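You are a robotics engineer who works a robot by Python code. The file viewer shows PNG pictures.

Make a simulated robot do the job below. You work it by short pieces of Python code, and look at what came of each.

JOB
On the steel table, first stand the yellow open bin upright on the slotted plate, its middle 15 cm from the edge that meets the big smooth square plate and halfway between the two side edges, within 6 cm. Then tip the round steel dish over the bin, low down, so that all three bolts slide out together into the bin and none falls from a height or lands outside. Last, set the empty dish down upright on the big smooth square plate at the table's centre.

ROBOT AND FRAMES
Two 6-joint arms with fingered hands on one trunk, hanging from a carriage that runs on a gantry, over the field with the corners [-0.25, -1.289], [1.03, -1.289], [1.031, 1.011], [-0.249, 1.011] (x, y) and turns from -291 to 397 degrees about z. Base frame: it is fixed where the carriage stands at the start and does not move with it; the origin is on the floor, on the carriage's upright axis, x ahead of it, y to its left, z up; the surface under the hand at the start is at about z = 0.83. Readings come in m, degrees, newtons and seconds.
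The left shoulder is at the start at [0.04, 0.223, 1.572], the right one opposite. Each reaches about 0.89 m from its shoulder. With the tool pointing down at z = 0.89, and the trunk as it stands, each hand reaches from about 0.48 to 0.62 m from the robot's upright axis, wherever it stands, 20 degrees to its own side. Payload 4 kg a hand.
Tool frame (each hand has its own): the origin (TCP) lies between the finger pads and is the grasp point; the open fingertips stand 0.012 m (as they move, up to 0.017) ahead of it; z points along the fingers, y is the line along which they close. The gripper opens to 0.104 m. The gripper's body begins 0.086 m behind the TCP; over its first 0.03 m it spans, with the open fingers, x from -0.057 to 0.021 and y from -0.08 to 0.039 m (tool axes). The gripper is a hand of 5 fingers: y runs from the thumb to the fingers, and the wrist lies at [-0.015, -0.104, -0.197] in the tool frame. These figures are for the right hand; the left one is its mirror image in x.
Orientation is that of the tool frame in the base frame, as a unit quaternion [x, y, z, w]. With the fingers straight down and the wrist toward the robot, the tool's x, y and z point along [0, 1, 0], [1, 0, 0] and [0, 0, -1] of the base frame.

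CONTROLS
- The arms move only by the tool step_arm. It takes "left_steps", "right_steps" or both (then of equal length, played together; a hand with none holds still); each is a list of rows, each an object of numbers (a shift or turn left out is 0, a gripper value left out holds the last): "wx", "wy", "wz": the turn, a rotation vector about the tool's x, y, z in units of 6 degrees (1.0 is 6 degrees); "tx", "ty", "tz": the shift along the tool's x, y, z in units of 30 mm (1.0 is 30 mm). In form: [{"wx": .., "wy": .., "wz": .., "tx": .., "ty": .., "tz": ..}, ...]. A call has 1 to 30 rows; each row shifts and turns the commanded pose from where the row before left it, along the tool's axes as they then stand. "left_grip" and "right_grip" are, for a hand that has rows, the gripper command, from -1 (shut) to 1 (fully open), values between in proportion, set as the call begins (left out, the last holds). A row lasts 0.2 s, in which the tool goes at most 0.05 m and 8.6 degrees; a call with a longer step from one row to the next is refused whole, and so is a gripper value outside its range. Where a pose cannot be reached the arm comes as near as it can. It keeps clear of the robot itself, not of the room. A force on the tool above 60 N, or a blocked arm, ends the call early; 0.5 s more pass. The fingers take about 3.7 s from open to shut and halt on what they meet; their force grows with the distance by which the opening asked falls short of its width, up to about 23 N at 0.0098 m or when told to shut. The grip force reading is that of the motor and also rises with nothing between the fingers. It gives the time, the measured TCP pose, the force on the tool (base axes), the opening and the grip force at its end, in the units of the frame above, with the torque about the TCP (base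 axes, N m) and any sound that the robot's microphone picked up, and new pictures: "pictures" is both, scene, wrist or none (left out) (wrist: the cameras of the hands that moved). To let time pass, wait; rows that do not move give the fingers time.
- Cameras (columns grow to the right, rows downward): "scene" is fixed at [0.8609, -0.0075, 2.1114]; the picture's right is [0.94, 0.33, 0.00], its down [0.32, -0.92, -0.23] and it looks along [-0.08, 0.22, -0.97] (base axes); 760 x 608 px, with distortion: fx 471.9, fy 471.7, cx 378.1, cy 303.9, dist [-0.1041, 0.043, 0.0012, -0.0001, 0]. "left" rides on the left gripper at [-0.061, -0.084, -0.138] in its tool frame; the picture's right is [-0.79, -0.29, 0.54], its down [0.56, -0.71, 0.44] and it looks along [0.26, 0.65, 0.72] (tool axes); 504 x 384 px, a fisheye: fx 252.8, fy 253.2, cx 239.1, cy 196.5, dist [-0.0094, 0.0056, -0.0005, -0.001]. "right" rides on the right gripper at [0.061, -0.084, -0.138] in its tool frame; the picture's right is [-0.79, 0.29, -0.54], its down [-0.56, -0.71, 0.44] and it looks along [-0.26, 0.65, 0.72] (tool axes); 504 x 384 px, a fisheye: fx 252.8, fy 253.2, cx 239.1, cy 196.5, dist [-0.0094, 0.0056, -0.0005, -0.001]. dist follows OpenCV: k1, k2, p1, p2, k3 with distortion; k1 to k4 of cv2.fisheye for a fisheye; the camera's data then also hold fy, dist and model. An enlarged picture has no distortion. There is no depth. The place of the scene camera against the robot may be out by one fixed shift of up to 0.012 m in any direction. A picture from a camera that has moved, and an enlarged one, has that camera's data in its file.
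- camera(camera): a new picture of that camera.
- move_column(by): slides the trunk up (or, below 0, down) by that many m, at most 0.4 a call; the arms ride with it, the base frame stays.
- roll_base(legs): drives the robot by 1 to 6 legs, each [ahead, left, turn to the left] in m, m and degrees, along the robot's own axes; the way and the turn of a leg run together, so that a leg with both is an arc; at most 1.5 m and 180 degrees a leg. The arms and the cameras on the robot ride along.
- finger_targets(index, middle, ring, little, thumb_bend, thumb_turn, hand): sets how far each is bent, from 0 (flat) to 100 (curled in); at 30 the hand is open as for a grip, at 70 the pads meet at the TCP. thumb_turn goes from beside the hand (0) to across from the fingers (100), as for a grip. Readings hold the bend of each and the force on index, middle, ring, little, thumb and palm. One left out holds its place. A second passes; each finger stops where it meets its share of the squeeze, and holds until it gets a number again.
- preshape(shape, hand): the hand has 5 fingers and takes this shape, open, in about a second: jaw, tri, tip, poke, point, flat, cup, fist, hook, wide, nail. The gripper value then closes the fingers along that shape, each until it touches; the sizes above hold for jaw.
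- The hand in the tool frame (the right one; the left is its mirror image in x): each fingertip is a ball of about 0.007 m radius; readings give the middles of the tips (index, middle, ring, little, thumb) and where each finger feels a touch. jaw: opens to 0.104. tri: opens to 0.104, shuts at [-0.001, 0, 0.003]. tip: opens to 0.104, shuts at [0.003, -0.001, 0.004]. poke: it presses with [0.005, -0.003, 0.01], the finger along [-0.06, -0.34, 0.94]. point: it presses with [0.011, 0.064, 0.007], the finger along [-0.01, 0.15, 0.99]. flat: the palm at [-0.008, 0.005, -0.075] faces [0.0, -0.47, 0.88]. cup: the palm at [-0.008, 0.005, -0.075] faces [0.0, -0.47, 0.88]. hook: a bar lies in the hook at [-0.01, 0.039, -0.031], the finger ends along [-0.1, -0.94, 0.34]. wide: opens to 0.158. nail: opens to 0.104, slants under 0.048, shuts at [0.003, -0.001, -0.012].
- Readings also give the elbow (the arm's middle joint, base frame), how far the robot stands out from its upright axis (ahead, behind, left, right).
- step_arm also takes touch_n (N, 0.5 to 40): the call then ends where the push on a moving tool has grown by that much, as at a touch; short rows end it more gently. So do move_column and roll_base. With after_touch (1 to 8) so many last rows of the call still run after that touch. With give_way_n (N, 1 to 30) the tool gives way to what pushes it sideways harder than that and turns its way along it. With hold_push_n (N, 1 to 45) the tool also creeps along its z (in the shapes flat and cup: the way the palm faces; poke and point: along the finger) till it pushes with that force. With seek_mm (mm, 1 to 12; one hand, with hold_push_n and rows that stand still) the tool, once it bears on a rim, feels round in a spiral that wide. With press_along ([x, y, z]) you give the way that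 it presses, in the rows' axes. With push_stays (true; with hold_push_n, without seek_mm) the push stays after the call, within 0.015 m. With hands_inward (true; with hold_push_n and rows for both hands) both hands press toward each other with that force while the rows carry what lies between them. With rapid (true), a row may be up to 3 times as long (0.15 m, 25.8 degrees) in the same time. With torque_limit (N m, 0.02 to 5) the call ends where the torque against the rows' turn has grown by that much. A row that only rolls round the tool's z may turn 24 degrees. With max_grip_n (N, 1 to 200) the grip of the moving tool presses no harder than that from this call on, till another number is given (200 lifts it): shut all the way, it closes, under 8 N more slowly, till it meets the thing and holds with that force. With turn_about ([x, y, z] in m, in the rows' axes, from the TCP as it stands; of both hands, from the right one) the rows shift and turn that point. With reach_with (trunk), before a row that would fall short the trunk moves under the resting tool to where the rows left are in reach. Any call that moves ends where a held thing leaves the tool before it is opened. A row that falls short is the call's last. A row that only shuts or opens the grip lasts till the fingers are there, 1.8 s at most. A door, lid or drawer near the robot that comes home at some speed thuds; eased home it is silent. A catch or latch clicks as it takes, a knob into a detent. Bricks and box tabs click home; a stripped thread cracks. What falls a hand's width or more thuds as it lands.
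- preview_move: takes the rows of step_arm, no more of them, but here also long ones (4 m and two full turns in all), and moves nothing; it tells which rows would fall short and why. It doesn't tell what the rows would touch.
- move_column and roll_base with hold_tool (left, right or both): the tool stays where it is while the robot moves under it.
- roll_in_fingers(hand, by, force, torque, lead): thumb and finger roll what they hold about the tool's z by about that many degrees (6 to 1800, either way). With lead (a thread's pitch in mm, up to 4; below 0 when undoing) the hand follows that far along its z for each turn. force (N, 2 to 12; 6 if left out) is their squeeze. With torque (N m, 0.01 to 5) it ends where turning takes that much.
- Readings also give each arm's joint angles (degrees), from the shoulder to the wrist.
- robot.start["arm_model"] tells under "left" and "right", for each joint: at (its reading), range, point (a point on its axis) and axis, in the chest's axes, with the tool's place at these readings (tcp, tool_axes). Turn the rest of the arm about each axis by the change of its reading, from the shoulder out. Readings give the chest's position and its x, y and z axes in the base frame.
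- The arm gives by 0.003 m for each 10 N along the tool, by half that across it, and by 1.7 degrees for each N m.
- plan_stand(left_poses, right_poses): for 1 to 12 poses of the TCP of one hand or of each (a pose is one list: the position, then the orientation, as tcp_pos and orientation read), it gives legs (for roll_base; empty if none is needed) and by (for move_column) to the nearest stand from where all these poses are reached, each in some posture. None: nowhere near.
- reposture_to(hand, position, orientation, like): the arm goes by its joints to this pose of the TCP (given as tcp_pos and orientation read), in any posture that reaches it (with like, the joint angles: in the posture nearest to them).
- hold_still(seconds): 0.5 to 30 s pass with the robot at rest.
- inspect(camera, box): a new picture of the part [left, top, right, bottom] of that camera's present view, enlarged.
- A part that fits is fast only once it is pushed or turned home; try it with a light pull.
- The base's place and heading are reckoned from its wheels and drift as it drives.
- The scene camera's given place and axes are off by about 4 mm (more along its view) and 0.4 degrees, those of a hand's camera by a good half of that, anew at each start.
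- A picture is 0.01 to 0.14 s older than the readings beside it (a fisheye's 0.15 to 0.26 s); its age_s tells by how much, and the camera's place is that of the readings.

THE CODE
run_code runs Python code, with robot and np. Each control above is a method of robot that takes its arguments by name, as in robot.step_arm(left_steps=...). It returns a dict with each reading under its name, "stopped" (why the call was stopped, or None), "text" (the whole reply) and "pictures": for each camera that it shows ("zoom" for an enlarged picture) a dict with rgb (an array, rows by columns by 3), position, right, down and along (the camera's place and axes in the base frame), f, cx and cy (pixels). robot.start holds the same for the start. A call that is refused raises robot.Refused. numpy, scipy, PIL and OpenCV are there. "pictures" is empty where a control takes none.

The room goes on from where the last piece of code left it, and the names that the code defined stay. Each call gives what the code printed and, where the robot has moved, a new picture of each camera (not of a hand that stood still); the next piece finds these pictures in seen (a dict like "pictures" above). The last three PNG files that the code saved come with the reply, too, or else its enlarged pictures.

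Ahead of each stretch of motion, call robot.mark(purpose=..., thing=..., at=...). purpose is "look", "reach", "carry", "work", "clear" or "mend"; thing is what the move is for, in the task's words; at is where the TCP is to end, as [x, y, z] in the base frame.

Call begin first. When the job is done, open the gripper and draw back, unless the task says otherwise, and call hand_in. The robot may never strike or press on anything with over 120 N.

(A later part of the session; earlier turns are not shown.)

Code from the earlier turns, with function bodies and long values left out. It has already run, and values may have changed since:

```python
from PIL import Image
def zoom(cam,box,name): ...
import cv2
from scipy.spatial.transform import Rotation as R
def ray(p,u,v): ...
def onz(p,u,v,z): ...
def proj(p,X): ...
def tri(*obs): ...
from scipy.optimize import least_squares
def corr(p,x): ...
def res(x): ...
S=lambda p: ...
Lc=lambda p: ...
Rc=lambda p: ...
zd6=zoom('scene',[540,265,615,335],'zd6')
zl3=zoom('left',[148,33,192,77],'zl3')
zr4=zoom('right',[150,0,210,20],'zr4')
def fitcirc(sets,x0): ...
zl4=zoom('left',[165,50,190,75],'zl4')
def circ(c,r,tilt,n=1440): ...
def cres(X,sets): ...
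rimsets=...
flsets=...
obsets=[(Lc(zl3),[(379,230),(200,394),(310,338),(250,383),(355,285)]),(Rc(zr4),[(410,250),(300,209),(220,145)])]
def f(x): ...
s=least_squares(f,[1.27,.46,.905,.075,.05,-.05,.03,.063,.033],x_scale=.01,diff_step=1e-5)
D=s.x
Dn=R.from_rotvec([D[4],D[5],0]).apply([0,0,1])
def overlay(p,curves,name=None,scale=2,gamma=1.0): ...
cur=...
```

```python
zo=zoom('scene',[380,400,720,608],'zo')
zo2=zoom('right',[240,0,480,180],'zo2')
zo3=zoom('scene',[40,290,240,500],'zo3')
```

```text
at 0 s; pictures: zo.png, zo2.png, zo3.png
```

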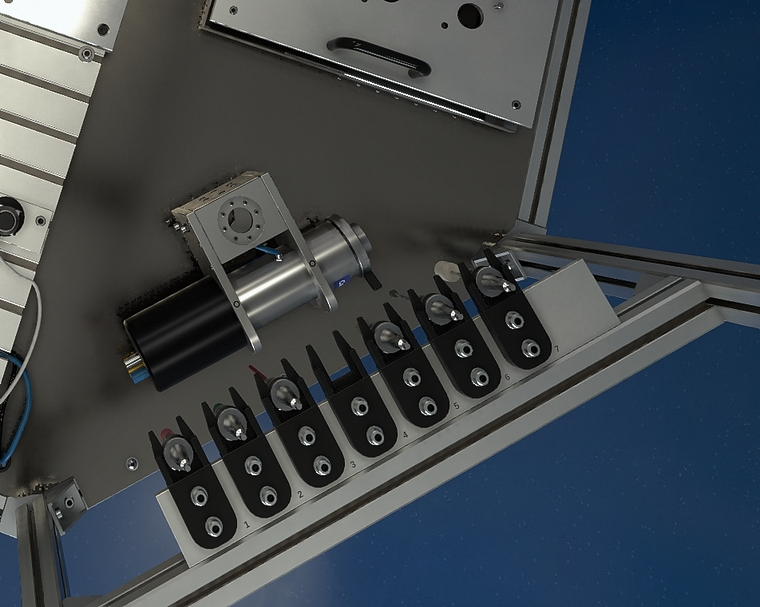

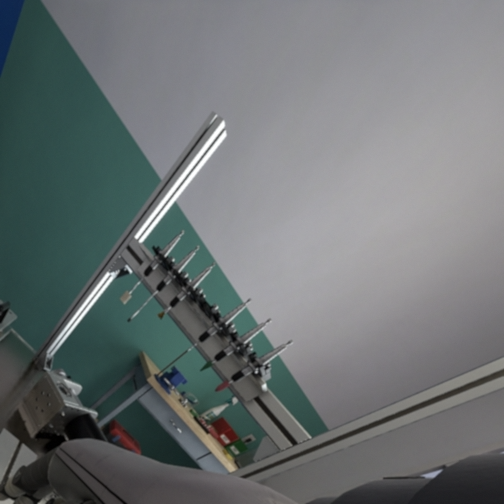

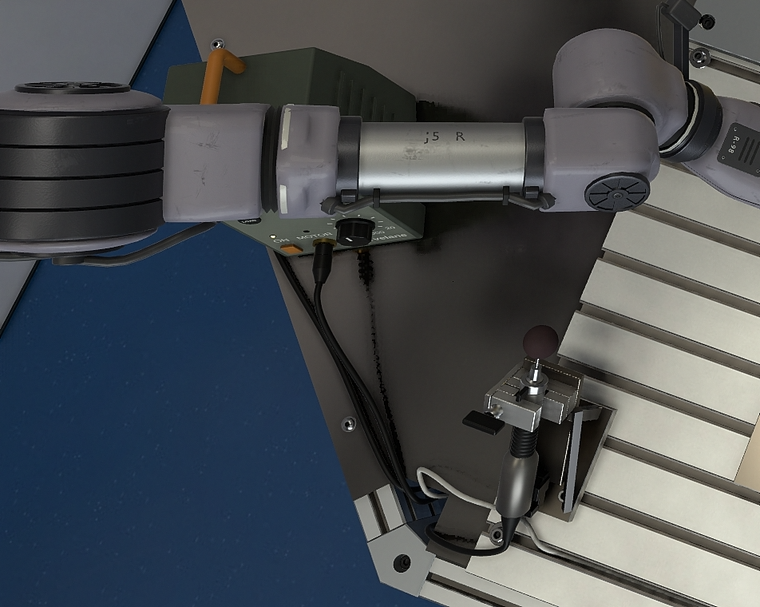

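```python
AM=robot.start['arm_model']
def rotm(a,t):
    K=np.array([[0,-a[2],a[1]],[a[2],0,-a[0]],[-a[1],a[0],0]]);return np.eye(3)+np.sin(t)*K+(1-np.cos(t))*K@K
JI=[0,1,3,4,5,6]
AMn={h:{k:np.array(v,float) for k,v in AM[h].items()} for h in AM}
def fk(h,q):
    m=AMn[h];Rm=np.eye(3);t=np.zeros(3);pts=[];axs=[]
    for k,i in enumerate(JI):
        a=m['axis'][i]/np.linalg.norm(m['axis'][i]);p=m['point'][i]
        pts.append(Rm@p+t);axs.append(Rm@a)
        Ri=rotm(a,np.radians(q[k]-m['at'][i]));t=t+Rm@(p-Ri@p);Rm=Rm@Ri
    return Rm@m['tcp']+t,Rm@m['tool_axes'].T,np.array(pts),np.array(axs)
def rz(d):return rotm([0,0,1],np.radians(d))
def logm(M):
    c=np.clip((np.trace(M)-1)/2,-1,1);th=np.arccos(c)
    v=np.array([M[2,1]-M[1,2],M[0,2]-M[2,0],M[1,0]-M[0,1]])/2
    return v if th<1e-6 else v*th/max(np.sin(th),1e-9)
def ik(h,st,p,Rt,q0,it=30):
    Z=rz(st[2]);pc=Z.T@(np.array(p)-[st[0],st[1],st[3]]);Rc_=Z.T@Rt;q=np.array(q0,float)
    for _ in range(it):
        a,b,pts,axs=fk(h,q);e=np.r_[pc-a,0.3*logm(Rc_@b.T)]
        if np.linalg.norm(e)<2e-4:break
        J=np.vstack([np.cross(axs,a-pts).T,0.3*axs.T])
        dq=J.T@np.linalg.solve(J@J.T+1e-5*np.eye(6),e);dq*=min(1,0.4/np.abs(dq).max());q+=np.degrees(dq)
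    return q,np.linalg.norm(e)
def margin(h,q):
    r=AMn[h]['range'][JI];return np.minimum(q-r[:,0],r[:,1]-q).min()
def toolR(yaw,lean):
    # tool y points to azimuth yaw; tool z leans from straight down toward +y by lean
    R0=np.array([[0,1,0],[1,0,0],[0,0,-1.]])
    return rz(yaw)@rotm([0,1,0],-np.radians(lean))@R0
qL=AMn['left']['at'][JI];qR=AMn['right']['at'][JI]
print(fk('left',qL)[:2],toolR(0,20))
st0=(0,0,0,1.571)
BT=np.array([[0.405,0.3362],[0.4474,0.4747],[0.6665,0.4096],[0.6266,0.2731]]);BC=BT.mean(0);print(BC)
for nm,p,yaw in [('back',(BT[0]+BT[1])/2,-16),('far,fingers in',(BT[1]+BT[2])/2,-106),('near,thumb in',(BT[0]+BT[3])/2,-106),('near,fingers in',(BT[0]+BT[3])/2,74),('far,thumb in',(BT[1]+BT[2])/2,74)]:
  for hz in(1.571,1.47):
    q=qL.copy()
    for s_ in np.linspace(0,1,8):
        q,e=ik('left',(0,0,0,hz),np.array([.31,.39,.98])*(1-s_)+s_*np.r_[p,.94],toolR(yaw*s_,0),q)
    print(nm,hz,q.round(0),round(e,4),round(margin('left',q)))
print('rack',tri((S(zo),497,285),(Rc(zo2),184,231)),tri((S(zo),181,468),(Rc(zo2),292,341)))
```

```text
(array([ 0.3103,  0.3896, -0.5905]), array([[ 0.    ,  1.    ,  0.0003],
       [ 1.    ,  0.    ,  0.    ],
       [ 0.    ,  0.0003, -1.    ]])) [[ 0.      0.9397  0.342 ]
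 [ 1.      0.      0.    ]
 [ 0.      0.342  -0.9397]]
[0.5364 0.3734]
back 1.571 [ -5.  23.  81.  41. -43. -29.] 0.0 46
back 1.47 [-11.  32. 101.  39. -53. -13.] 0.0 43
far,fingers in 1.571 [  50.   18.   12.   36.  -94. -141.] 0.1478 10
far,fingers in 1.47 [  42.   22.   41.   46. -103. -123.] 0.0582 12
near,thumb in 1.571 [  38.   10.   32.   40.  -90. -123.] 0.0405 25
near,thumb in 1.47 [  37.   13.   49.   44. -102. -112.] 0.0 13
near,fingers in 1.571 [ 20.  -6.  44. -47. -63.  98.] 0.0 17
near,fingers in 1.47 [ 16.  -8.  70. -44. -79.  82.] 0.0001 15
far,thumb in 1.571 [ 38.   7.  12. -43. -45. 100.] 0.0 10
far,thumb in 1.47 [ 25.   8.  57. -30. -71.  79.] 0.0002 31
rack (array([1.3005, 0.0352, 1.2191]), [0.0011, 0.0011]) (array([ 1.0868, -0.1861,  1.2199]), [0.0014, 0.0014])
at 0 s; pictures: none, as the robot has not moved
```

```python
import time
def ry(d):return rotm([0,1,0],np.radians(d))
TG=np.array([0.685,0.017,0.835])
def dish2tool(o,Rd,gam=20):return o+Rd@[-0.067,0,-0.014],Rd@toolR(0,gam)
TH=[0,25,45,60,75,90,105,120];UL=[.045,.045,.04,.033,.02,0,-.02,-.03];WL=[.19,.145,.105,.065,.048,.045,.045,.06]
def pourpose(az,th,B=TG):
    Rd=rz(az)@ry(th);lip=B+rz(az)@[np.interp(th,TH,UL),0,np.interp(th,TH,WL)]
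    return dish2tool(lip-Rd@[.074,0,0],Rd)
# fast test: the wrist is spherical, so position IK + wrist pitch
def geo(h):
    a,b,pts,axs=fk(h,AMn[h]['at'][JI]);return b.T@(pts[4]-a),b.T@axs[5]
print(geo('left'),geo('right'))
for q4 in(2,15,30,60,90,120,144):
    a,b,pts,axs=fk('left',[0,0,q4,0,0,0]);print(q4,pts[4]-pts[1],np.linalg.norm(pts[4]-pts[1]),pts[2]-pts[1],axs[3])
print(fk('left',[0,0,90,0,0,0])[:2],fk('right',[0,0,90,0,0,0])[:2])
t=time.time();ik('left',st0,[.4,.4,.95],toolR(0,0),qL);print(time.time()-t)
```

```text
(array([ 0.015 , -0.1044, -0.1972]), array([ 0.    , -0.6018, -0.7986])) (array([-0.015 , -0.1044, -0.1972]), array([0.    , 0.6018, 0.7986]))
2 [ 0.0107  0.0625 -0.6538] 0.6568537789976872 [ 0.0303  0.     -0.3441] [-0.0349 -0.      0.9994]
15 [ 0.0809  0.0625 -0.6502] 0.6582317037893117 [ 0.0303  0.     -0.3441] [-0.2588 -0.      0.9659]
30 [ 0.1584  0.0625 -0.6267] 0.6494359310442219 [ 0.0303  0.     -0.3441] [-0.5   -0.     0.866]
60 [ 0.2826  0.0625 -0.5248] 0.5992801659212685 [ 0.0303  0.     -0.3441] [-0.866  0.     0.5  ]
90 [ 0.3391  0.0625 -0.3744] 0.5090134639768246 [ 0.0303  0.     -0.3441] [-1. -0. -0.]
120 [ 0.3129  0.0625 -0.2159] 0.3852884273527705 [ 0.0303  0.     -0.3441] [-0.866 -0.    -0.5  ]
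144 [ 0.2364  0.0625 -0.112 ] 0.2689380579555042 [ 0.0303  0.     -0.3441] [-0.5878 -0.     -0.809 ]
(array([ 0.5995,  0.2705, -0.4097]), array([[-0.    ,  0.6018,  0.7987],
       [ 1.    ,  0.    ,  0.    ],
       [ 0.    ,  0.7987, -0.6018]])) (array([ 0.5994, -0.2706, -0.4097]), array([[-0.    ,  0.602 ,  0.7985],
       [ 1.    , -0.0001,  0.0001],
       [ 0.0001,  0.7985, -0.602 ]]))
0.0015192031860351562
at 0 s; pictures: none, as the robot has not moved
```

```python
Z0={h:fk(h,[0,0,90,0,0,0]) for h in('left','right')}
for h in Z0:print(Z0[h][3])
def vrot(ax,t):
    K=np.array([[0,-ax[2],ax[1]],[ax[2],0,-ax[0]],[-ax[1],ax[0],0.]])
    return np.eye(3)+np.sin(t)[:,None,None]*K+(1-np.cos(t))[:,None,None]*(K@K)
wrap=lambda a:(a+np.pi)%(2*np.pi)-np.pi
def aik(h,ST,p,Rt,br):
    ST=np.atleast_2d(ST);sg=1 if h=='left' else -1
    Z=vrot([0,0,1],np.radians(ST[:,2]));w=np.array(p)+Rt@[0.015*sg,-0.1044,-0.1972]
    w=np.einsum('nji,nj->ni',Z,w-ST[:,[0,1,3]])-[0.04,0.223*sg,0]
    Rc_=np.einsum('nji,jk->nik',Z,Rt)
    l1=np.hypot(.0303,.3441);l2=np.hypot(.3088,.0303);off=np.arctan2(.0303,.3441)+np.arctan2(.0303,.3088)
    c=((w**2).sum(1)-.0625**2-l1**2-l2**2)/(2*l1*l2);ok=np.abs(c)<1
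    q4=np.arccos(np.clip(c,-1,1))+off
    ax=Z0[h][3];R4=vrot([0,-1,0],q4-np.pi/2);v=np.array([.0303,0,-.3441])+R4@np.array([.3088,.0625*sg,-.0303])
    rr=np.hypot(v[:,1],v[:,2]);s_=sg*w[:,1]/rr;ok&=np.abs(s_)<0.985
    q2=np.arcsin(np.clip(s_,-1,1))-np.arctan2(.0625,-v[:,2])
    R2=vrot([sg,0,0],q2);v2=np.einsum('nij,nj->ni',R2,v)
    q1=wrap(np.arctan2(w[:,0],-w[:,2])-np.arctan2(v2[:,0],-v2[:,2]))
    R12=vrot([0,-1,0],q1)@R2;M=np.transpose(R12@R4,(0,2,1))@Rc_@Z0[h][1].T
    b=br*np.arccos(np.clip(M[:,0,0],-1,1));a=np.arctan2(br*M[:,1,0],-br*M[:,2,0]);g=np.arctan2(br*M[:,0,1],br*M[:,0,2])
    q=np.degrees(np.stack([q1,q2,q4,a*np.sign(ax[3][0]),b*np.sign(ax[4][1]),g*np.sign(ax[5][0])],1))
    r=AMn[h]['range'][JI].copy();r[2,0]=15
    m=np.minimum(q-r[:,0],r[:,1]-q).min(1);m[~ok]=-99
    return q,m
for br in(1,-1):print(aik('left',st0,[.3103,.3896,.9806],toolR(0,0),br),aik('right',st0,[.5958,.0799,.9806],toolR(0,0),br))
def pathm(h,ST,poses,br):
    Q=[];m=np.full(len(ST),99.)
    for p,Rt in poses:
        q,mm=aik(h,ST,p,Rt,br);Q.append(q);m=np.minimum(m,np.minimum(mm,np.abs(q[:,4])))
    return np.array(Q),m
Rd0=R.from_rotvec([D[4],D[5],0]).as_matrix()
G=np.array(np.meshgrid(np.arange(0,1.03,.05),np.arange(-.5,1.01,.05),np.arange(-150,91,10),[1.4,1.45,1.5,1.571],indexing='ij')).reshape(4,-1).T
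print(len(G))
t=time.time();RES={}
for h in('left','right'):
  for br in(1,-1):
    azs=[-30,0,30];mg=np.array([pathm(h,G,[dish2tool(D[:3]+[0,0,dz],Rd0@rz(az),12) for dz in(0,.1)],br)[1] for az in azs])
    sel=mg.max(0)>5;G2=G[sel];mg=mg[:,sel]
    for az in range(-180,180,30):
        Q,m=pathm(h,G2,[pourpose(az,th) for th in(0,25,50,75,100,120)],br)
        tot=np.minimum(m,mg.max(0));i=tot.argmax()
        if tot[i]>0:print(h,br,az,G2[i],round(tot[i]),azs[mg[:,i].argmax()],(tot>8).sum())
print(time.time()-t)
```

```text
[[ 0. -1.  0.]
 [ 1.  0.  0.]
 [-0. -1.  0.]
 [-1. -0. -0.]
 [ 0. -1. -0.]
 [-1. -0. -0.]]
[[ 0.     -1.      0.    ]
 [-1.      0.      0.0001]
 [ 0.     -1.     -0.    ]
 [ 1.      0.0001 -0.0002]
 [ 0.     -1.     -0.0001]
 [ 1.      0.     -0.0002]]
(array([[-29.6654,  23.5999, 101.8116,  16.2758, -34.4677,   8.3248]]), array([36.3346])) (array([[ 43.3706, -31.4904,  10.6363, -62.9328, -35.6627,  61.7057]]), array([-99.]))
(array([[ -29.6654,   23.5999,  101.8116, -163.7242,   34.4677, -171.6752]]), array([0.2758])) (array([[  43.3706,  -31.4904,   10.6363,  117.0672,   35.6627, -118.2943]]), array([-99.]))
65100
left 1 -180 [   0.4    0.5 -100.     1.5] 7 30 0
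left 1 -150 [   0.5      0.35  -100.       1.571] 3 30 0
left 1 0 [   0.6      0.55  -120.       1.571] 6 30 0
2.875610113143921
at 0 s; pictures: none, as the robot has not moved
```

```python
def aik(h,ST,p,Rt,br,its=8):
    ST=np.atleast_2d(np.array(ST,float));sg=1 if h=='left' else -1
    Z=vrot([0,0,1],np.radians(ST[:,2]));w=np.array(p)+Rt@[0.015*sg,-0.1044,-0.1972]
    w0=np.einsum('nji,nj->ni',Z,w-ST[:,[0,1,3]])-[0.04,0.223*sg,0]
    Rc_=np.einsum('nji,jk->nik',Z,Rt)@Z0[h][1].T
    l1=np.hypot(.0303,.3441);l2=np.hypot(.3088,.0303);off=np.arctan2(.0303,.3441)+np.arctan2(.0303,.3088);ax=Z0[h][3]
    o=np.zeros_like(w0)
    for it in range(its):
        w=w0-o
        c=((w**2).sum(1)-l1**2-l2**2)/(2*l1*l2);ok=np.abs(c)<1
        q4=np.arccos(np.clip(c,-1,1))+off
        R4=vrot([0,-1,0],q4-np.pi/2);v=np.array([.0303,0,-.3441])+R4@np.array([.3088,0,-.0303])
        s_=sg*w[:,1]/np.abs(v[:,2]);ok&=np.abs(s_)<0.985
        q2=np.arcsin(np.clip(s_,-1,1))
        R2=vrot([sg,0,0],q2);v2=np.einsum('nij,nj->ni',R2,v)
        q1=wrap(np.arctan2(w[:,0],-w[:,2])-np.arctan2(v2[:,0],-v2[:,2]))
        Rf=vrot([0,-1,0],q1)@R2@R4;M=np.transpose(Rf,(0,2,1))@Rc_
        b=br*np.arccos(np.clip(M[:,0,0],-1,1));a=np.arctan2(br*M[:,1,0],-br*M[:,2,0]);g=np.arctan2(br*M[:,0,1],br*M[:,0,2])
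        on=(Rf@vrot([1,0,0],a))@np.array([0,.0625*sg,0]);ok&=np.linalg.norm(on-o,axis=1)<.004;o=on
    q=np.degrees(np.stack([q1,q2,q4,a*np.sign(ax[3][0]),b*np.sign(ax[4][1]),g*np.sign(ax[5][0])],1))
    r=AMn[h]['range'][JI].copy();r[2,0]=15
    m=np.minimum(q-r[:,0],r[:,1]-q).min(1);m[~ok]=-99
    return q,m
for br in(1,-1):print(aik('left',st0,[.3103,.3896,.9806],toolR(0,0),br),aik('right',st0,[.5958,.0799,.9806],toolR(0,0),br))
t=time.time()
for h in('left','right'):
  for br in(1,-1):
    azs=[-60,-30,0,30,60];mg=np.array([pathm(h,G,[dish2tool(D[:3]+[0,0,dz],Rd0@rz(az),12) for dz in(0,.1)],br)[1] for az in azs])
    sel=mg.max(0)>5;G2=G[sel];mg=mg[:,sel]
    for az in range(-180,180,30):
        Q,m=pathm(h,G2,[pourpose(az,th) for th in(0,25,50,75,100,120)],br)
        tot=np.minimum(m,mg.max(0));i=tot.argmax()
        if tot[i]>0:print(h,br,az,G2[i],round(tot[i]),azs[mg[:,i].argmax()],(tot>8).sum())
print(time.time()-t)
```

```text
(array([[-30.082 ,  24.1958, 105.0861,  15.3208, -37.1698,  10.1686]]), array([35.918])) (array([[ 37.7223, -28.5236,  10.6363, -69.9399, -30.5534,  67.4001]]), array([-99.]))
(array([[ -29.4407,   43.7466,   94.057 , -141.9279,   26.632 , -173.7361]]), array([-1.7361])) (array([[  47.6857,  -22.0146,   10.6363,  133.552 ,   30.5492, -133.5527]]), array([-99.]))
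left 1 -180 [   0.4    0.5 -100.     1.5] 7 30 0
left 1 -150 [  0.4   0.4 -90.    1.5] 6 30 0
left 1 0 [   0.55     0.55  -120.       1.571] 6 30 0
left 1 30 [  0.4    0.45 -90.     1.5 ] 2 30 0
left -1 -180 [   0.6      0.4   -110.       1.571] 4 60 0
28.153056144714355
at 0 s; pictures: none, as the robot has not moved
```

```python
G=np.array(np.meshgrid(np.arange(0,1.03,.05),np.arange(-.5,1.01,.05),np.arange(-120,61,15),[1.5,1.571],indexing='ij')).reshape(4,-1).T
G=G[np.hypot(G[:,0]-TG[0],G[:,1]-TG[1])<.8]
PC=np.array([.685,.448,.85+.04])
t=time.time()
for h,br in(('left',1),('right',1),('right',-1)):
    for az in range(-180,180,15):
        Q,m=pathm(h,G,[pourpose(az,th) for th in(0,25,50,75,100,120)],br)
        jump=np.abs(np.diff(Q,axis=0)).max((0,2));m[jump>70]=-50
        i=m.argmax()
        if m[i]>0:print(h,br,az,G[i],round(m[i]),(m>8).sum(),Q[0,i].round(),Q[-1,i].round())
print(time.time()-t)
```

```text
left 1 -180 [   0.3      0.35  -105.       1.571] 20 42 [  -7.   54.   44.  117.  -93. -130.] [ -9.  -3.  69. -62. -89. -56.]
left 1 -165 [  0.25    0.3   -90.      1.571] 18 32 [  -0.   51.   46.  111.  -92. -123.] [  2.  -5.  58. -64. -91. -55.]
left 1 -150 [  0.2     0.3   -90.      1.571] 19 33 [  -6.   55.   40.  124.  -86. -124.] [ 13.   2.  44. -50. -96. -48.]
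left 1 -135 [  0.15    0.2   -75.      1.571] 19 35 [  -4.   53.   45.  122.  -83. -119.] [ 20.   1.  34. -51. -95. -45.]
left 1 -120 [  0.2    -0.15  -45.      1.571] 20 35 [  -5.   54.   41.  115.  -95. -131.] [ -8.  -3.  68. -62. -89. -56.]
left 1 -105 [  0.25   -0.25  -30.      1.571] 19 36 [  -6.   53.   46.  116.  -92. -128.] [ -5.  -4.  65. -63. -90. -56.]
left 1 -90 [  0.2    -0.25  -30.      1.571] 18 32 [ -10.   55.   46.  126.  -82. -122.] [ 14.   1.  44. -50. -97. -48.]
left 1 -75 [ 0.45  -0.45   0.     1.571] 17 30 [   1.   52.   34.  110.  -98. -133.] [ -6.  -2.  67. -61. -89. -57.]
left 1 -60 [ 0.4   -0.45   0.     1.571] 18 31 [ -13.   56.   50.  128.  -80. -121.] [ 13.   0.  44. -51. -97. -48.]
left 1 -45 [ 0.7   -0.5   30.     1.571] 20 27 [  -2.   53.   42.  113.  -95. -129.] [ -5.  -3.  65. -62. -90. -56.]
left 1 -30 [ 0.8   -0.5   45.     1.571] 19 25 [   6.   50.   38.  107.  -96. -127.] [  2.  -4.  58. -63. -90. -55.]
left 1 -15 [ 0.95  -0.4   60.     1.571] 18 22 [ -13.   55.   53.  121.  -88. -127.] [ -7.  -5.  67. -64. -90. -56.]
left 1 0 [ 0.95  -0.45  60.     1.571] 17 17 [ -17.   57.   52.  131.  -78. -122.] [ 10.  -0.  48. -51. -98. -48.]
left 1 15 [   0.4      0.5   -105.       1.571] 11 10 [  28.   -9.   36.  -52. -103.  134.] [  2.  40.  48. 114. -77.  64.]
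left 1 30 [  0.2     0.1   -75.      1.571] 12 7 [-19. -11.  90. -65. -92. 114.] [ -2.  46.  30. 112. -98.  39.]
left 1 45 [  0.2     0.3   -75.      1.571] 12 8 [  30.  -10.   33.  -51. -103.  135.] [  2.  40.  49. 113. -76.  65.]
left 1 60 [  0.15    0.15  -60.      1.571] 11 8 [  25.  -10.   40.  -53. -104.  132.] [ -1.  41.  52. 115. -75.  65.]
left 1 75 [  0.15    0.05  -45.      1.571] 10 9 [  32.  -13.   27.  -52. -104.  139.] [ -4.  38.  61. 112. -70.  71.]
left 1 90 [  0.35   -0.35  -15.      1.571] 12 9 [-15. -11.  87. -65. -93. 114.] [ -1.  45.  32. 111. -97.  41.]
left 1 105 [  0.2    -0.25  -15.      1.571] 11 9 [  30.  -11.   32.  -52. -103.  136.] [  0.  39.  53. 113. -74.  67.]
left 1 120 [ 0.3   -0.4    0.     1.571] 11 12 [  25.   -8.   40.  -52. -103.  131.] [  5.  41.  42. 114. -80.  61.]
left 1 135 [   0.4      0.35  -120.       1.571] 11 12 [ -10.   51.   60.  100. -104. -136.] [-38.  -8.  84. -87. -62. -52.]
left 1 150 [   0.4      0.4   -120.       1.571] 14 17 [  -5.   52.   47.  106. -101. -134.] [-23.  -7.  79. -74. -76. -58.]
left 1 165 [   0.4      0.45  -120.       1.571] 19 31 [  -2.   53.   38.  113.  -96. -131.] [ -7.  -2.  67. -62. -89. -57.]
right 1 -180 [  0.8     0.55  -60.      1.571] 11 8 [  32.  -12.   27.  -51. -103.  139.] [ -2.  38.  58. 112. -72.  69.]
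right 1 -165 [  0.7     0.6   -45.      1.571] 12 9 [  30.   -7.   33.  -50. -101.  133.] [ 13.  39.  31. 109. -84.  57.]
right 1 -150 [  0.55    0.55  -30.      1.571] 11 8 [  25.  -10.   39.  -53. -104.  133.] [ -1.  41.  53. 115. -75.  65.]
right 1 -135 [  0.75    0.5   -30.      1.571] 13 9 [-22. -10.  92. -65. -91. 114.] [ -4.  46.  29. 113. -99.  36.]
right 1 -120 [  0.6     0.5   -15.      1.571] 12 7 [-19. -11.  90. -65. -92. 114.] [ -4.  46.  33. 113. -97.  40.]
right 1 -105 [ 0.2    0.3   15.     1.571] 11 9 [  28.   -9.   35.  -52. -103.  134.] [  2.  40.  48. 113. -77.  64.]
right 1 -90 [ 0.4    0.4   15.     1.571] 11 9 [-24. -12.  93. -66. -90. 115.] [-11.  47.  38. 118. -95.  39.]
right 1 -75 [ 0.3    0.3   30.     1.571] 11 9 [-21. -12.  91. -66. -91. 115.] [-11.  47.  40. 118. -94.  42.]
right 1 -60 [ 0.25   0.2   45.     1.571] 10 6 [-23. -13.  92. -67. -90. 115.] [-14.  47.  42. 120. -93.  41.]
right 1 -45 [ 0.2    0.05  60.     1.571] 11 2 [-17. -12.  89. -66. -92. 114.] [ -7.  46.  39. 115. -94.  43.]
right 1 -30 [  1.      0.3   -90.      1.571] 9 1 [ -36.   57.   91.  131.  -48. -110.] [  14.  -14.   40.  -59. -104.  -38.]
right 1 -15 [  1.      0.4   -75.      1.571] 14 5 [ -26.   58.   71.  134.  -64. -116.] [  14.   -6.   43.  -55. -101.  -45.]
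right 1 0 [  0.95    0.5   -60.      1.571] 18 19 [ -11.   55.   48.  127.  -81. -122.] [ 13.   1.  44. -51. -97. -48.]
right 1 15 [  0.95    0.45  -60.      1.571] 19 26 [  -7.   54.   47.  117.  -92. -127.] [ -5.  -4.  65. -63. -90. -56.]
right 1 30 [  0.85    0.5   -45.      1.571] 20 34 [  -7.   54.   43.  116.  -94. -130.] [ -8.  -3.  68. -62. -89. -56.]
right 1 45 [  0.65    0.55  -30.      1.571] 19 34 [   9.   49.   36.  104.  -96. -126.] [  4.  -4.  55. -63. -90. -55.]
right 1 60 [0.4   0.5   0.    1.571] 19 33 [  -6.   55.   41.  124.  -85. -123.] [ 13.   2.  44. -50. -96. -48.]
right 1 75 [0.4   0.45  0.    1.571] 18 31 [  -0.   51.   47.  111.  -92. -123.] [  2.  -5.  57. -64. -91. -55.]
right 1 90 [ 0.35   0.4   15.     1.571] 20 33 [  -7.   54.   44.  117.  -93. -130.] [ -8.  -3.  68. -62. -89. -56.]
right 1 105 [ 0.25   0.3   30.     1.571] 19 33 [  -1.   53.   38.  112.  -96. -131.] [ -6.  -2.  67. -62. -89. -56.]
right 1 120 [ 0.15   0.1   45.     1.571] 18 34 [  14.   47.   33.  100.  -97. -126.] [  9.  -5.  50. -63. -90. -54.]
right 1 135 [ 0.15  -0.05  60.     1.571] 18 26 [  12.   47.   37.  102.  -96. -123.] [ 10.  -5.  48. -63. -90. -53.]
right 1 150 [ 0.3    0.2   45.     1.571] 13 12 [ -13.   51.   65.  102. -101. -134.] [-38. -10.  84. -89. -62. -52.]
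right 1 165 [  0.95    0.5   -75.      1.571] 11 8 [  30.  -11.   32.  -52. -104.  136.] [ -1.  39.  54. 113. -74.  67.]
34.34950375556946
at 0 s; pictures: none, as the robot has not moved
```

```python
def pourpose2(az,th,phi=0,d0=0,gam=20,B=TG):
    a=az+d0*max(0,1-th/85);Rp=rz(a)@ry(th)
    lip=B+rz(a)@[np.interp(th,TH,UL),0,np.interp(th,TH,WL)+.015]
    return dish2tool(lip-Rp@[.074,0,0],Rp@rz(-phi),gam)
G=np.array(np.meshgrid(np.arange(0,.61,.05),np.arange(-.3,.51,.05),np.arange(-60,31,15),[1.5,1.55],indexing='ij')).reshape(4,-1).T
t=time.time()
ys=[-60,-30,0,30,60]
ms=np.array([pathm('left',G,[dish2tool(PC+[0,0,dz],rz(y),30) for dz in(0,.12)],1)[1] for y in ys])
for az in(-135,-120,-105,-90,-75,-60,30,45,60,75,90,105,120):
  for phi in(0,25):
    sg=np.sign(az);best=None
    for d0 in(0,30,60):
        Q,m=pathm('left',G,[pourpose2(az,th,sg*phi,-sg*d0,g) for th,g in((0,33),(25,33),(50,33),(80,33),(85,8),(115,8))],1)
        jump=np.abs(np.diff(Q,axis=0)).max((0,2));m[jump>75]=-50
        tot=np.minimum(m,ms.max(0));i=tot.argmax()
        if best is None or tot[i]>best[0]:best=(round(tot[i]),d0,G[i],ys[ms[:,i].argmax()],Q[0,i].round(),Q[-1,i].round())
    print(az,phi,*best)
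print(time.time()-t)
```

```text
-135 0 17 30 [  0.1   -0.   -45.     1.55] 60 [  13.   48.   33.  119.  -93. -118.] [ 12.  -5.  46. -77. -83. -58.]
-135 25 23 30 [  0.1   -0.15 -30.     1.5 ] 60 [  -7.   58.   59.  140.  -72. -107.] [-12.   0.  80. -85. -54. -51.]
-120 0 15 30 [  0.05  -0.1  -45.     1.5 ] 60 [  -5.   61.   37.  145.  -86. -117.] [ 14.   6.  54. -61. -92. -65.]
-120 25 21 0 [  0.05  -0.   -45.     1.5 ] 60 [   4.   55.   48.  133.  -80. -107.] [ 11.  -2.  55. -78. -82. -44.]
-105 0 13 0 [  0.2   -0.15 -30.     1.55] 60 [   9.   48.   42.  115. -101. -120.] [ 11.  -9.  46. -71. -97. -52.]
-105 25 20 60 [  0.05  -0.   -45.     1.5 ] 60 [-39.  30. 102. -72. -30. 111.] [ 25.  -2.  35. -71. -93. -34.]
-90 0 10 0 [  0.2   -0.15 -30.     1.55] 60 [ -16.   55.   62.  139.  -77. -117.] [  24.   -6.   28.  -58. -104.  -41.]
-90 25 19 60 [  0.1   -0.15 -30.     1.5 ] 60 [-41.  26. 105. -75. -30. 110.] [ 21.  -4.  40. -73. -95. -35.]
-75 0 5 0 [  0.3   -0.2  -15.     1.55] 60 [ -29.   56.   83.  144.  -61. -118.] [  21.  -14.   31.  -61. -110.  -38.]
-75 25 9 60 [  0.15  -0.2  -30.     1.5 ] 60 [-45.  15. 109. -77. -42. 108.] [  19.   -1.   44.  -63. -106.  -32.]
-60 0 3 0 [ 0.4  -0.25  0.    1.55] 60 [ -37.   57.   92.  147.  -53. -121.] [  16.  -18.   37.  -65. -112.  -37.]
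-60 25 6 60 [  0.25  -0.3  -15.     1.5 ] 60 [-47.   7. 110. -85. -40. 109.] [  16.   -5.   49.  -66. -109.  -32.]
30 0 7 60 [  0.2   0.1 -60.    1.5] 60 [-54.   9. 112. -98. -33. 120.] [   2.   45.   59.  112. -103.   62.]
30 25 16 30 [  0.2    0.1  -60.     1.55] 60 [ -47.    2.  101. -106.  -35.  125.] [ -2.  41.  47. 120. -93.  31.]
45 0 9 60 [  0.2    0.05 -60.     1.55] 60 [ -50.   -0.  101. -103.  -43.  126.] [ -9.  46.  52. 122. -92.  54.]
45 25 20 60 [  0.1    0.25 -60.     1.5 ] 30 [-27.  10. 102. -63. -22.  79.] [ 12.  39.  49. 118. -78.  48.]
60 0 13 60 [  0.15   0.05 -60.     1.55] 60 [-38.  -4.  98. -90. -54. 113.] [-11.  48.  48. 133. -85.  54.]
60 25 23 60 [  0.05   0.05 -45.     1.5 ] 60 [-31.  19. 102. -67. -23.  93.] [ 14.  41.  40. 119. -84.  43.]
75 0 14 60 [  0.05   0.2  -60.     1.55] 30 [  2.  -7.  68. -82. -72. 105.] [ 17.  40.  29. 119. -76.  63.]
75 25 25 60 [  0.     0.05 -45.     1.5 ] 60 [-18.  10.  97. -63. -36.  82.] [  8.  43.  47. 128. -67.  48.]
90 0 19 60 [  0.     0.2  -60.     1.55] 30 [ 22.  -3.  43. -74. -84. 115.] [ 10.  41.  39. 129. -59.  69.]
90 25 20 60 [  0.1   -0.15 -30.     1.5 ] 60 [-33.   8. 105. -73. -35.  92.] [-15.  49.  67. 144. -57.  43.]
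105 0 12 60 [  0.    0.1 -45.    1.5] 60 [ 29. -10.  40. -78. -90. 112.] [ -2.  40.  74. 118. -39.  92.]
105 25 11 60 [  0.     0.15 -45.     1.5 ] 30 [ 13. -12.  62. -86. -68.  97.] [ -5.  25.  86.  84. -15.  95.]
120 0 10 60 [  0.    -0.05 -30.     1.5 ] 30 [ 35. -12.  29. -78. -92. 118.] [ -1.  37.  76. 110. -38.  97.]
120 25 10 60 [  0.    -0.05 -30.     1.5 ] 30 [ 10. -12.  67. -85. -67.  96.] [ -9.  28.  88.  90. -14.  91.]
8.798063516616821
at 0 s; pictures: none, as the robot has not moved
```

```python
G=np.array(np.meshgrid(np.arange(-.1,.41,.04),np.arange(-.25,.46,.04),np.arange(-80,-9,10),[1.45,1.5,1.55],indexing='ij')).reshape(4,-1).T
ys=[0,20,40,60]
ms=np.array([pathm('left',G,[dish2tool(PC+[0,0,dz],rz(y),30) for dz in(0,.12)],1)[1] for y in ys])
for az in(60,74,90):
    for d0 in(30,45,60):
        Q,m=pathm('left',G,[pourpose2(az,th,10,-d0,g) for th,g in((0,33),(25,33),(50,33),(80,33),(85,8),(115,8))],1)
        jump=np.abs(np.diff(Q,axis=0)).max((0,2));m[jump>75]=-50
        tot=np.minimum(m,ms.max(0));i=tot.argmax()
        print(az,round(tot[i]),d0,G[i],ys[ms[:,i].argmax()],Q[0,i].round(),Q[-1,i].round())
for b in(0,-8,-16,-30):
  for hz in(1.571,1.5):
    p=TG+rz(b)@[-.113,0,.087]
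    print(b,hz,ik('left',(0,0,0,hz),p,toolR(b,0),[20,-10,50,-20,-50,20]))
zs2=zoom('scene',[380,340,450,410],'zs2');zr5=zoom('right',[170,70,270,150],'zr5');zl5=zoom('left',[370,50,490,170],'zl5')
```

```text
60 19 30 [  0.1    0.39 -80.     1.55] 20 [ 27.  -2.  34. -69. -90. 121.] [  9.  43.  35. 132. -66.  54.]
60 20 45 [  0.1    0.39 -80.     1.55] 20 [ 11.  -2.  58. -75. -80. 109.] [  9.  43.  35. 132. -66.  54.]
60 21 60 [  0.1    0.11 -60.     1.55] 60 [-31.   3.  95. -84. -46. 107.] [  1.  45.  40. 129. -82.  49.]
74 18 30 [  0.1   -0.05 -50.     1.55] 60 [-14.  -5.  85. -78. -78. 107.] [ -6.  48.  38. 138. -83.  44.]
74 21 45 [ -0.02   0.39 -70.     1.45] 20 [ 37.   0.  36. -71. -83. 105.] [ 18.  45.  48. 119. -55.  77.]
74 24 60 [  0.06   0.43 -80.     1.55] 20 [ 19.   2.  46. -73. -76. 111.] [  9.  41.  39. 136. -50.  58.]
90 18 30 [  0.02   0.07 -50.     1.55] 40 [ 27.  -5.  34. -71. -93. 122.] [ -1.  42.  52. 135. -56.  59.]
90 22 45 [ -0.1    0.15 -50.     1.45] 40 [ 36.  -1.  39. -73. -81. 103.] [ 24.  42.  41. 114. -61.  75.]
90 24 60 [ -0.06   0.23 -60.     1.5 ] 40 [ 21.   1.  53. -72. -75. 102.] [ 10.  43.  48. 128. -48.  70.]
0 1.571 (array([ 30.9534, -19.5335,  14.4414, -68.3806, -20.9516,  64.8677]), np.float64(5.1413099587927935e-05))
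0 1.5 (array([ 19.9531, -25.7178,  49.3052, -41.9135, -38.3761,  27.0967]), np.float64(7.0879838870223e-05))
-8 1.571 (array([ 28.3581, -19.0603,  23.4221, -44.364 , -20.3128,  33.3162]), np.float64(1.769294432554185e-05))
-8 1.5 (array([ 19.4053, -23.7222,  54.2461, -28.6188, -39.7039,   9.1411]), np.float64(3.54911563139736e-05))
-16 1.571 (array([ 28.2558, -17.6579,  29.183 , -20.8183, -22.9111,   4.0652]), np.float64(2.797480173198699e-06))
-16 1.5 (array([ 20.002 , -21.0915,  57.3624, -16.0196, -42.5161,  -6.711 ]), np.float64(3.485874722983736e-05))
-30 1.571 (array([ 32.9434, -13.1615,  28.7921,   9.0156, -28.9173, -32.6982]), np.float64(0.00011674288192801986))
-30 1.5 (array([ 23.557 , -15.5868,  57.6581,   2.8448, -48.5651, -29.1991]), np.float64(2.3808576436615235e-06))
at 0 s; pictures: zs2.png, zr5.png, zl5.png
```

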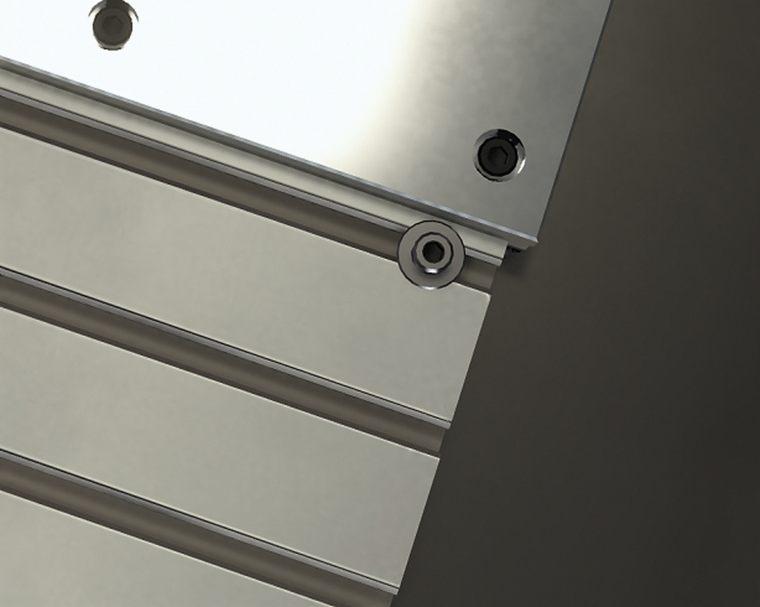

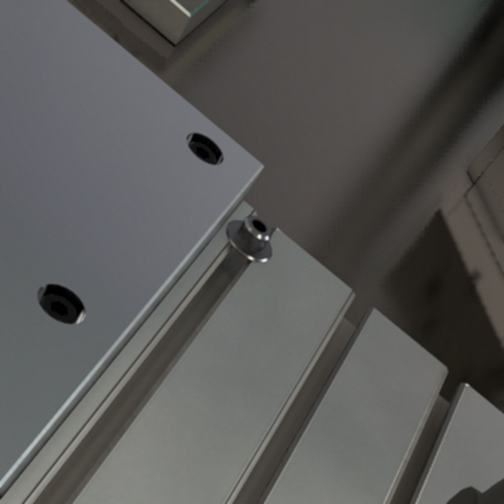

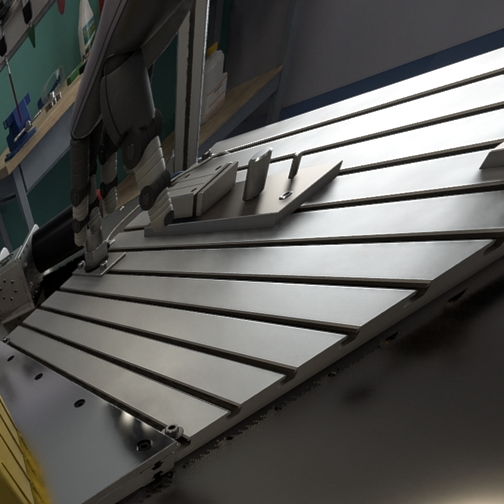

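```python
print(tri((S(zs2),451,423),(Rc(zr5),353,292)),tri((S(zs2),440,459),(Rc(zr5),373,308)),tri((S(zs2),538,241),(Rc(zr5),263,166)))
print([onz(Lc(zl5),u,v,.83) for u,v in[(228,410),(283,373),(343,334)]])
zf=zoom('left',[370,0,440,40],'zf')
zbk=zoom('scene',[248,186,298,240],'zbk')
from scipy.interpolate import CubicSpline,PchipInterpolator
from scipy.spatial.transform import Slerp
last=robot.start
def pose(h,r=None):
    r=r or last;return np.array(r[h+'_tcp_pos']),R.from_quat(r[h+'_orientation']).as_matrix()
def jq(h):return np.array(last[h+'_joint angles'])[JI]
def stand():
    c=last['chest position'];a=np.array(last['chest axes'])[0];return(c[0],c[1],np.degrees(np.arctan2(a[1],a[0])),c[2])
def rows(p0,poses):
    out=[];p,Rm=p0
    for q,Rq in poses:
        t=Rm.T@(q-p)/.03;w=np.degrees(R.from_matrix(Rm.T@Rq).as_rotvec())/6
        out.append(dict(zip(('tx','ty','tz','wx','wy','wz'),[round(float(x),5) for x in np.r_[t,w]])));p,Rm=q,Rq
    return out
def ease(n,a=.25):
    t=(np.arange(n)+.5)/n;v=np.minimum(1,np.minimum(t,1-t)/a);return np.cumsum(v)/v.sum()
def bez(P,s):
    P=[np.array(x,float) for x in P]
    while len(P)>1:P=[(1-s)*a+s*b for a,b in zip(P[:-1],P[1:])]
    return P[0]
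def curve(P,R0,R1,n,rend=.85):
    ss=np.linspace(0,1,200);X=np.array([bez(P,s) for s in ss]);L=np.r_[0,np.cumsum(np.linalg.norm(np.diff(X,axis=0),axis=1))];L/=L[-1]
    sl=Slerp([0,1],R.from_matrix([R0,R1]))
    return[(bez(P,np.interp(e,L,ss)),sl(min(1,e/rend)).as_matrix()) for e in ease(n)]
def chk(h,poses,st=None,q=None,every=3):
    st=st or stand();q=jq(h) if q is None else q
    for i,(p,Rm) in enumerate(poses):
        q,e=ik(h,st,p,Rm,q)
        if i%every==0 or i==len(poses)-1 or e>1e-3:print(i,p.round(3),q.round(),round(e,4),round(margin(h,q)))
    return q
def show(r,h='left'):
    global last;last=r
    print('stopped:',r['stopped'])
    print('\n'.join(l for l in r['text'].split('\n') if not l.startswith('right_' if h=='left' else '#')))
by=-16.7;GB=np.r_[(BT[0]+BT[1])/2,0.9365]+rz(by)@[.003,-.006,0];print(GB)
p0=pose('left')
LP=curve([p0[0],p0[0]+[.01,0,.05],GB+[-.03,0,.09],GB+[0,0,.065]],p0[1],toolR(by,0),12)
chk('left',LP)
qp=np.array([-42,2,122,135,32,-137.]);q0=jq('right');ch=np.array(last['chest position'])
RP=[]
for e in ease(12):
    w=np.array([e,e,min(1,e**.8),e,e,e]);a,b,pts,_=fk('right',q0+(qp-q0)*w);RP.append((a+ch,b));print((a+ch).round(3),(pts[2]+ch).round(3),(pts[4]+ch).round(3))
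print(robot.preview_move(left_steps=rows(p0,LP),right_steps=rows(pose('right'),RP))['text'])
```

```text
(array([0.9549, 0.1074, 0.8349]), [0.0005, 0.0005]) (array([0.955 , 0.096 , 0.8349]), [0.0003, 0.0003]) (array([0.9626, 0.1681, 0.8493]), [0.0003, 0.0003])
[array([0.4151, 0.1027, 0.83  ]), array([0.4165, 0.0474, 0.83  ]), array([ 0.4165, -0.0056,  0.83  ])]
[0.4273 0.3988 0.9365]
0 [0.311 0.39  0.985] [-30.  25. 106.  16. -38.  10.] 0.0001 36
3 [0.333 0.392 1.013] [-28.  29. 109.  22. -42.   6.] 0.0 35
6 [0.378 0.396 1.02 ] [-20.  30. 105.  32. -47.  -6.] 0.0 39
9 [0.419 0.399 1.007] [-10.  28.  97.  38. -50. -18.] 0.0 47
11 [0.427 0.399 1.002] [ -8.  27.  94.  38. -50. -19.] 0.0 50
[0.611 0.075 0.99 ] [ 0.283 -0.097  1.36 ] [0.498 0.06  1.182]
[0.626 0.055 0.992] [ 0.266 -0.105  1.338] [0.5   0.043 1.176]
[0.625 0.015 0.982] [ 0.233 -0.117  1.305] [0.488 0.012 1.159]
[ 0.602 -0.036  0.966] [ 0.187 -0.132  1.272] [ 0.457 -0.025  1.137]
[ 0.565 -0.086  0.953] [ 0.135 -0.148  1.248] [ 0.416 -0.062  1.118]
[ 0.517 -0.133  0.946] [ 0.08  -0.163  1.233] [ 0.366 -0.095  1.107]
[ 0.464 -0.174  0.948] [ 0.022 -0.179  1.229] [ 0.312 -0.124  1.104]
[ 0.409 -0.207  0.959] [-0.036 -0.195  1.235] [ 0.256 -0.148  1.11 ]
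[ 0.355 -0.232  0.979] [-0.092 -0.211  1.252] [ 0.2   -0.168  1.127]
[ 0.312 -0.247  1.001] [-0.136 -0.224  1.274] [ 0.156 -0.18   1.147]
[ 0.287 -0.253  1.017] [-0.16  -0.232  1.289] [ 0.131 -0.186  1.162]
[ 0.28  -0.254  1.023] [-0.168 -0.235  1.295] [ 0.122 -0.187  1.167]
right hand would fall short: row 3, 4, 5, 6, 7, 8, 9, 10, 11, 12 (row 3: joint 3 at its end (1 is at the shoulder); short by 0.011 m and 1.0 degrees; another posture of the arm reaches the last pose; with reach_with the robot looks for a place from which the rows are in reach)
left fingertips at the last pose, as now bent (base frame): [[0.479, 0.371, 0.997], [0.486, 0.391, 0.996], [0.492, 0.411, 1.0], [0.495, 0.435, 1.018], [0.371, 0.416, 0.998]]
right fingertips at the last pose, as now bent (base frame): [[0.336, -0.257, 1.038], [0.331, -0.278, 1.042], [0.323, -0.296, 1.05], [0.306, -0.312, 1.069], [0.227, -0.24, 0.998]]
at 0 s; pictures: scene, zf.png, zbk.png
```

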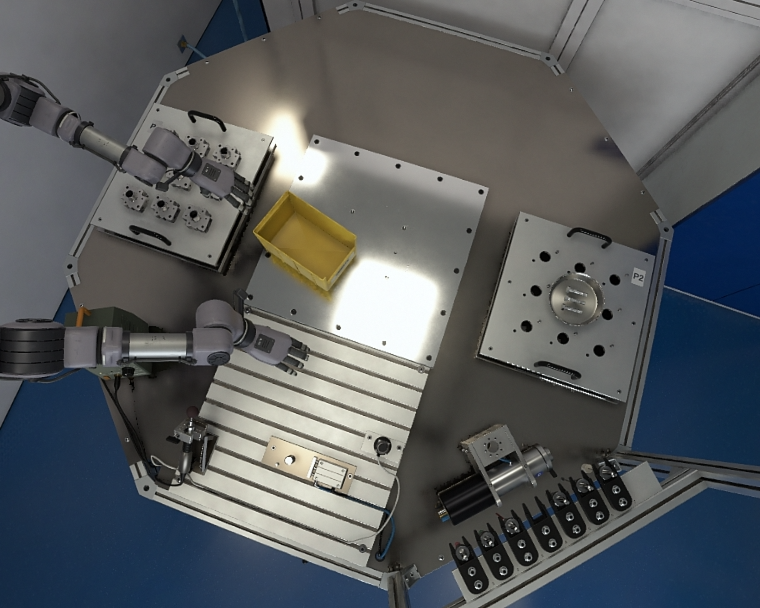

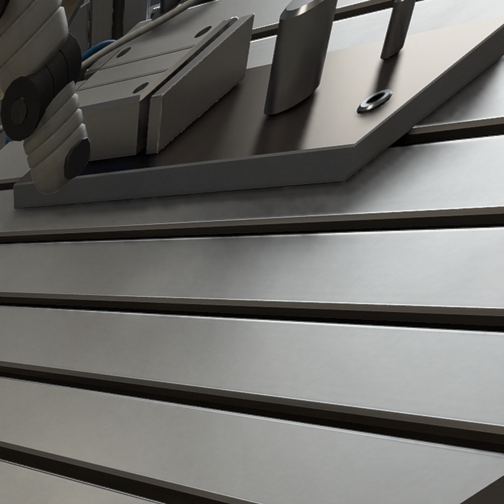

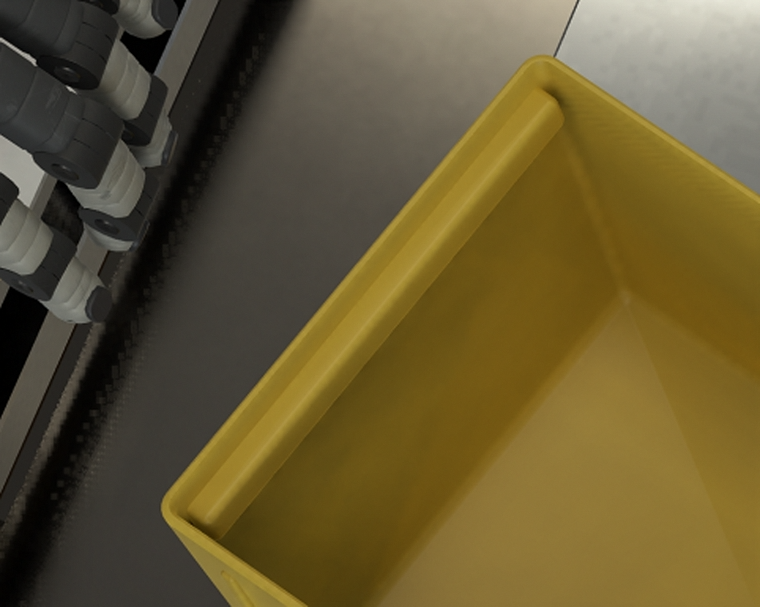

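```python
def rpark(qp,n=14,pw=1.6):
    RP=[];info=[]
    for e in ease(n):
        w=np.array([e**pw,e,e,e,e,e]);a,b,pts,ax=fk('right',q0+(qp-q0)*w);RP.append((a+ch,b))
        J=np.vstack([np.cross(ax,a-pts).T,0.3*ax.T]);info.append(((a+ch).round(3),(pts[4]+ch).round(3),round(np.linalg.det(J)*1e4,2)))
    return RP,info
for qp in([-18,2,128,135,32,-137.],[-15,2,128,150,45,-137.]):
    RP,info=rpark(np.array(qp));[print(i) for i in info]
    print(robot.preview_move(right_steps=rows(pose('right'),RP))['text'])
```

```text
(array([0.607, 0.076, 0.988]), array([0.498, 0.062, 1.183]), np.float64(-0.14))
(array([0.636, 0.063, 1.007]), array([0.514, 0.051, 1.194]), np.float64(0.66))
(array([0.674, 0.038, 1.036]), array([0.533, 0.031, 1.21 ]), np.float64(1.97))
(array([ 0.708, -0.001,  1.07 ]), array([0.548, 0.001, 1.226]), np.float64(3.65))
(array([ 0.724, -0.043,  1.097]), array([ 0.549, -0.03 ,  1.235]), np.float64(5.03))
(array([ 0.725, -0.086,  1.119]), array([ 0.539, -0.061,  1.24 ]), np.float64(6.01))
(array([ 0.711, -0.127,  1.136]), array([ 0.518, -0.091,  1.242]), np.float64(6.54))
(array([ 0.686, -0.165,  1.15 ]), array([ 0.487, -0.117,  1.242]), np.float64(6.6))
(array([ 0.65 , -0.197,  1.164]), array([ 0.448, -0.141,  1.242]), np.float64(6.25))
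(array([ 0.606, -0.222,  1.178]), array([ 0.402, -0.16 ,  1.245]), np.float64(5.58))
(array([ 0.556, -0.241,  1.195]), array([ 0.35 , -0.174,  1.252]), np.float64(4.69))
(array([ 0.518, -0.249,  1.209]), array([ 0.31 , -0.182,  1.26 ]), np.float64(4.0))
(array([ 0.494, -0.252,  1.219]), array([ 0.286, -0.185,  1.266]), np.float64(3.58))
(array([ 0.486, -0.253,  1.222]), array([ 0.278, -0.186,  1.269]), np.float64(3.44))
every row is in reach
right fingertips at the last pose, as now bent (base frame): [[0.526, -0.255, 1.265], [0.52, -0.275, 1.265], [0.509, -0.294, 1.268], [0.485, -0.31, 1.276], [0.452, -0.239, 1.175]]
(array([0.606, 0.076, 0.988]), array([0.498, 0.062, 1.183]), np.float64(-0.14))
(array([0.634, 0.064, 1.007]), array([0.514, 0.051, 1.195]), np.float64(0.68))
(array([0.669, 0.04 , 1.035]), array([0.534, 0.032, 1.213]), np.float64(2.06))
(array([0.702, 0.002, 1.068]), array([0.549, 0.003, 1.231]), np.float64(3.93))
(array([ 0.717, -0.037,  1.094]), array([ 0.552, -0.028,  1.244]), np.float64(5.54))
(array([ 0.717, -0.077,  1.114]), array([ 0.542, -0.058,  1.252]), np.float64(6.77))
(array([ 0.704, -0.116,  1.131]), array([ 0.522, -0.086,  1.257]), np.float64(7.49))
(array([ 0.68 , -0.15 ,  1.144]), array([ 0.493, -0.112,  1.26 ]), np.float64(7.68))
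(array([ 0.645, -0.18 ,  1.155]), array([ 0.455, -0.134,  1.263]), np.float64(7.35))
(array([ 0.603, -0.204,  1.167]), array([ 0.41 , -0.152,  1.268]), np.float64(6.6))
(array([ 0.554, -0.22 ,  1.181]), array([ 0.359, -0.165,  1.276]), np.float64(5.56))
(array([ 0.516, -0.227,  1.192]), array([ 0.32 , -0.172,  1.284]), np.float64(4.72))
(array([ 0.493, -0.23 ,  1.2  ]), array([ 0.296, -0.175,  1.291]), np.float64(4.2))
(array([ 0.485, -0.23 ,  1.202]), array([ 0.288, -0.176,  1.293]), np.float64(4.03))
every row is in reach
right fingertips at the last pose, as now bent (base frame): [[0.53, -0.246, 1.236], [0.522, -0.265, 1.231], [0.511, -0.283, 1.23], [0.487, -0.301, 1.237], [0.446, -0.203, 1.166]]
at 0 s; pictures: scene
```

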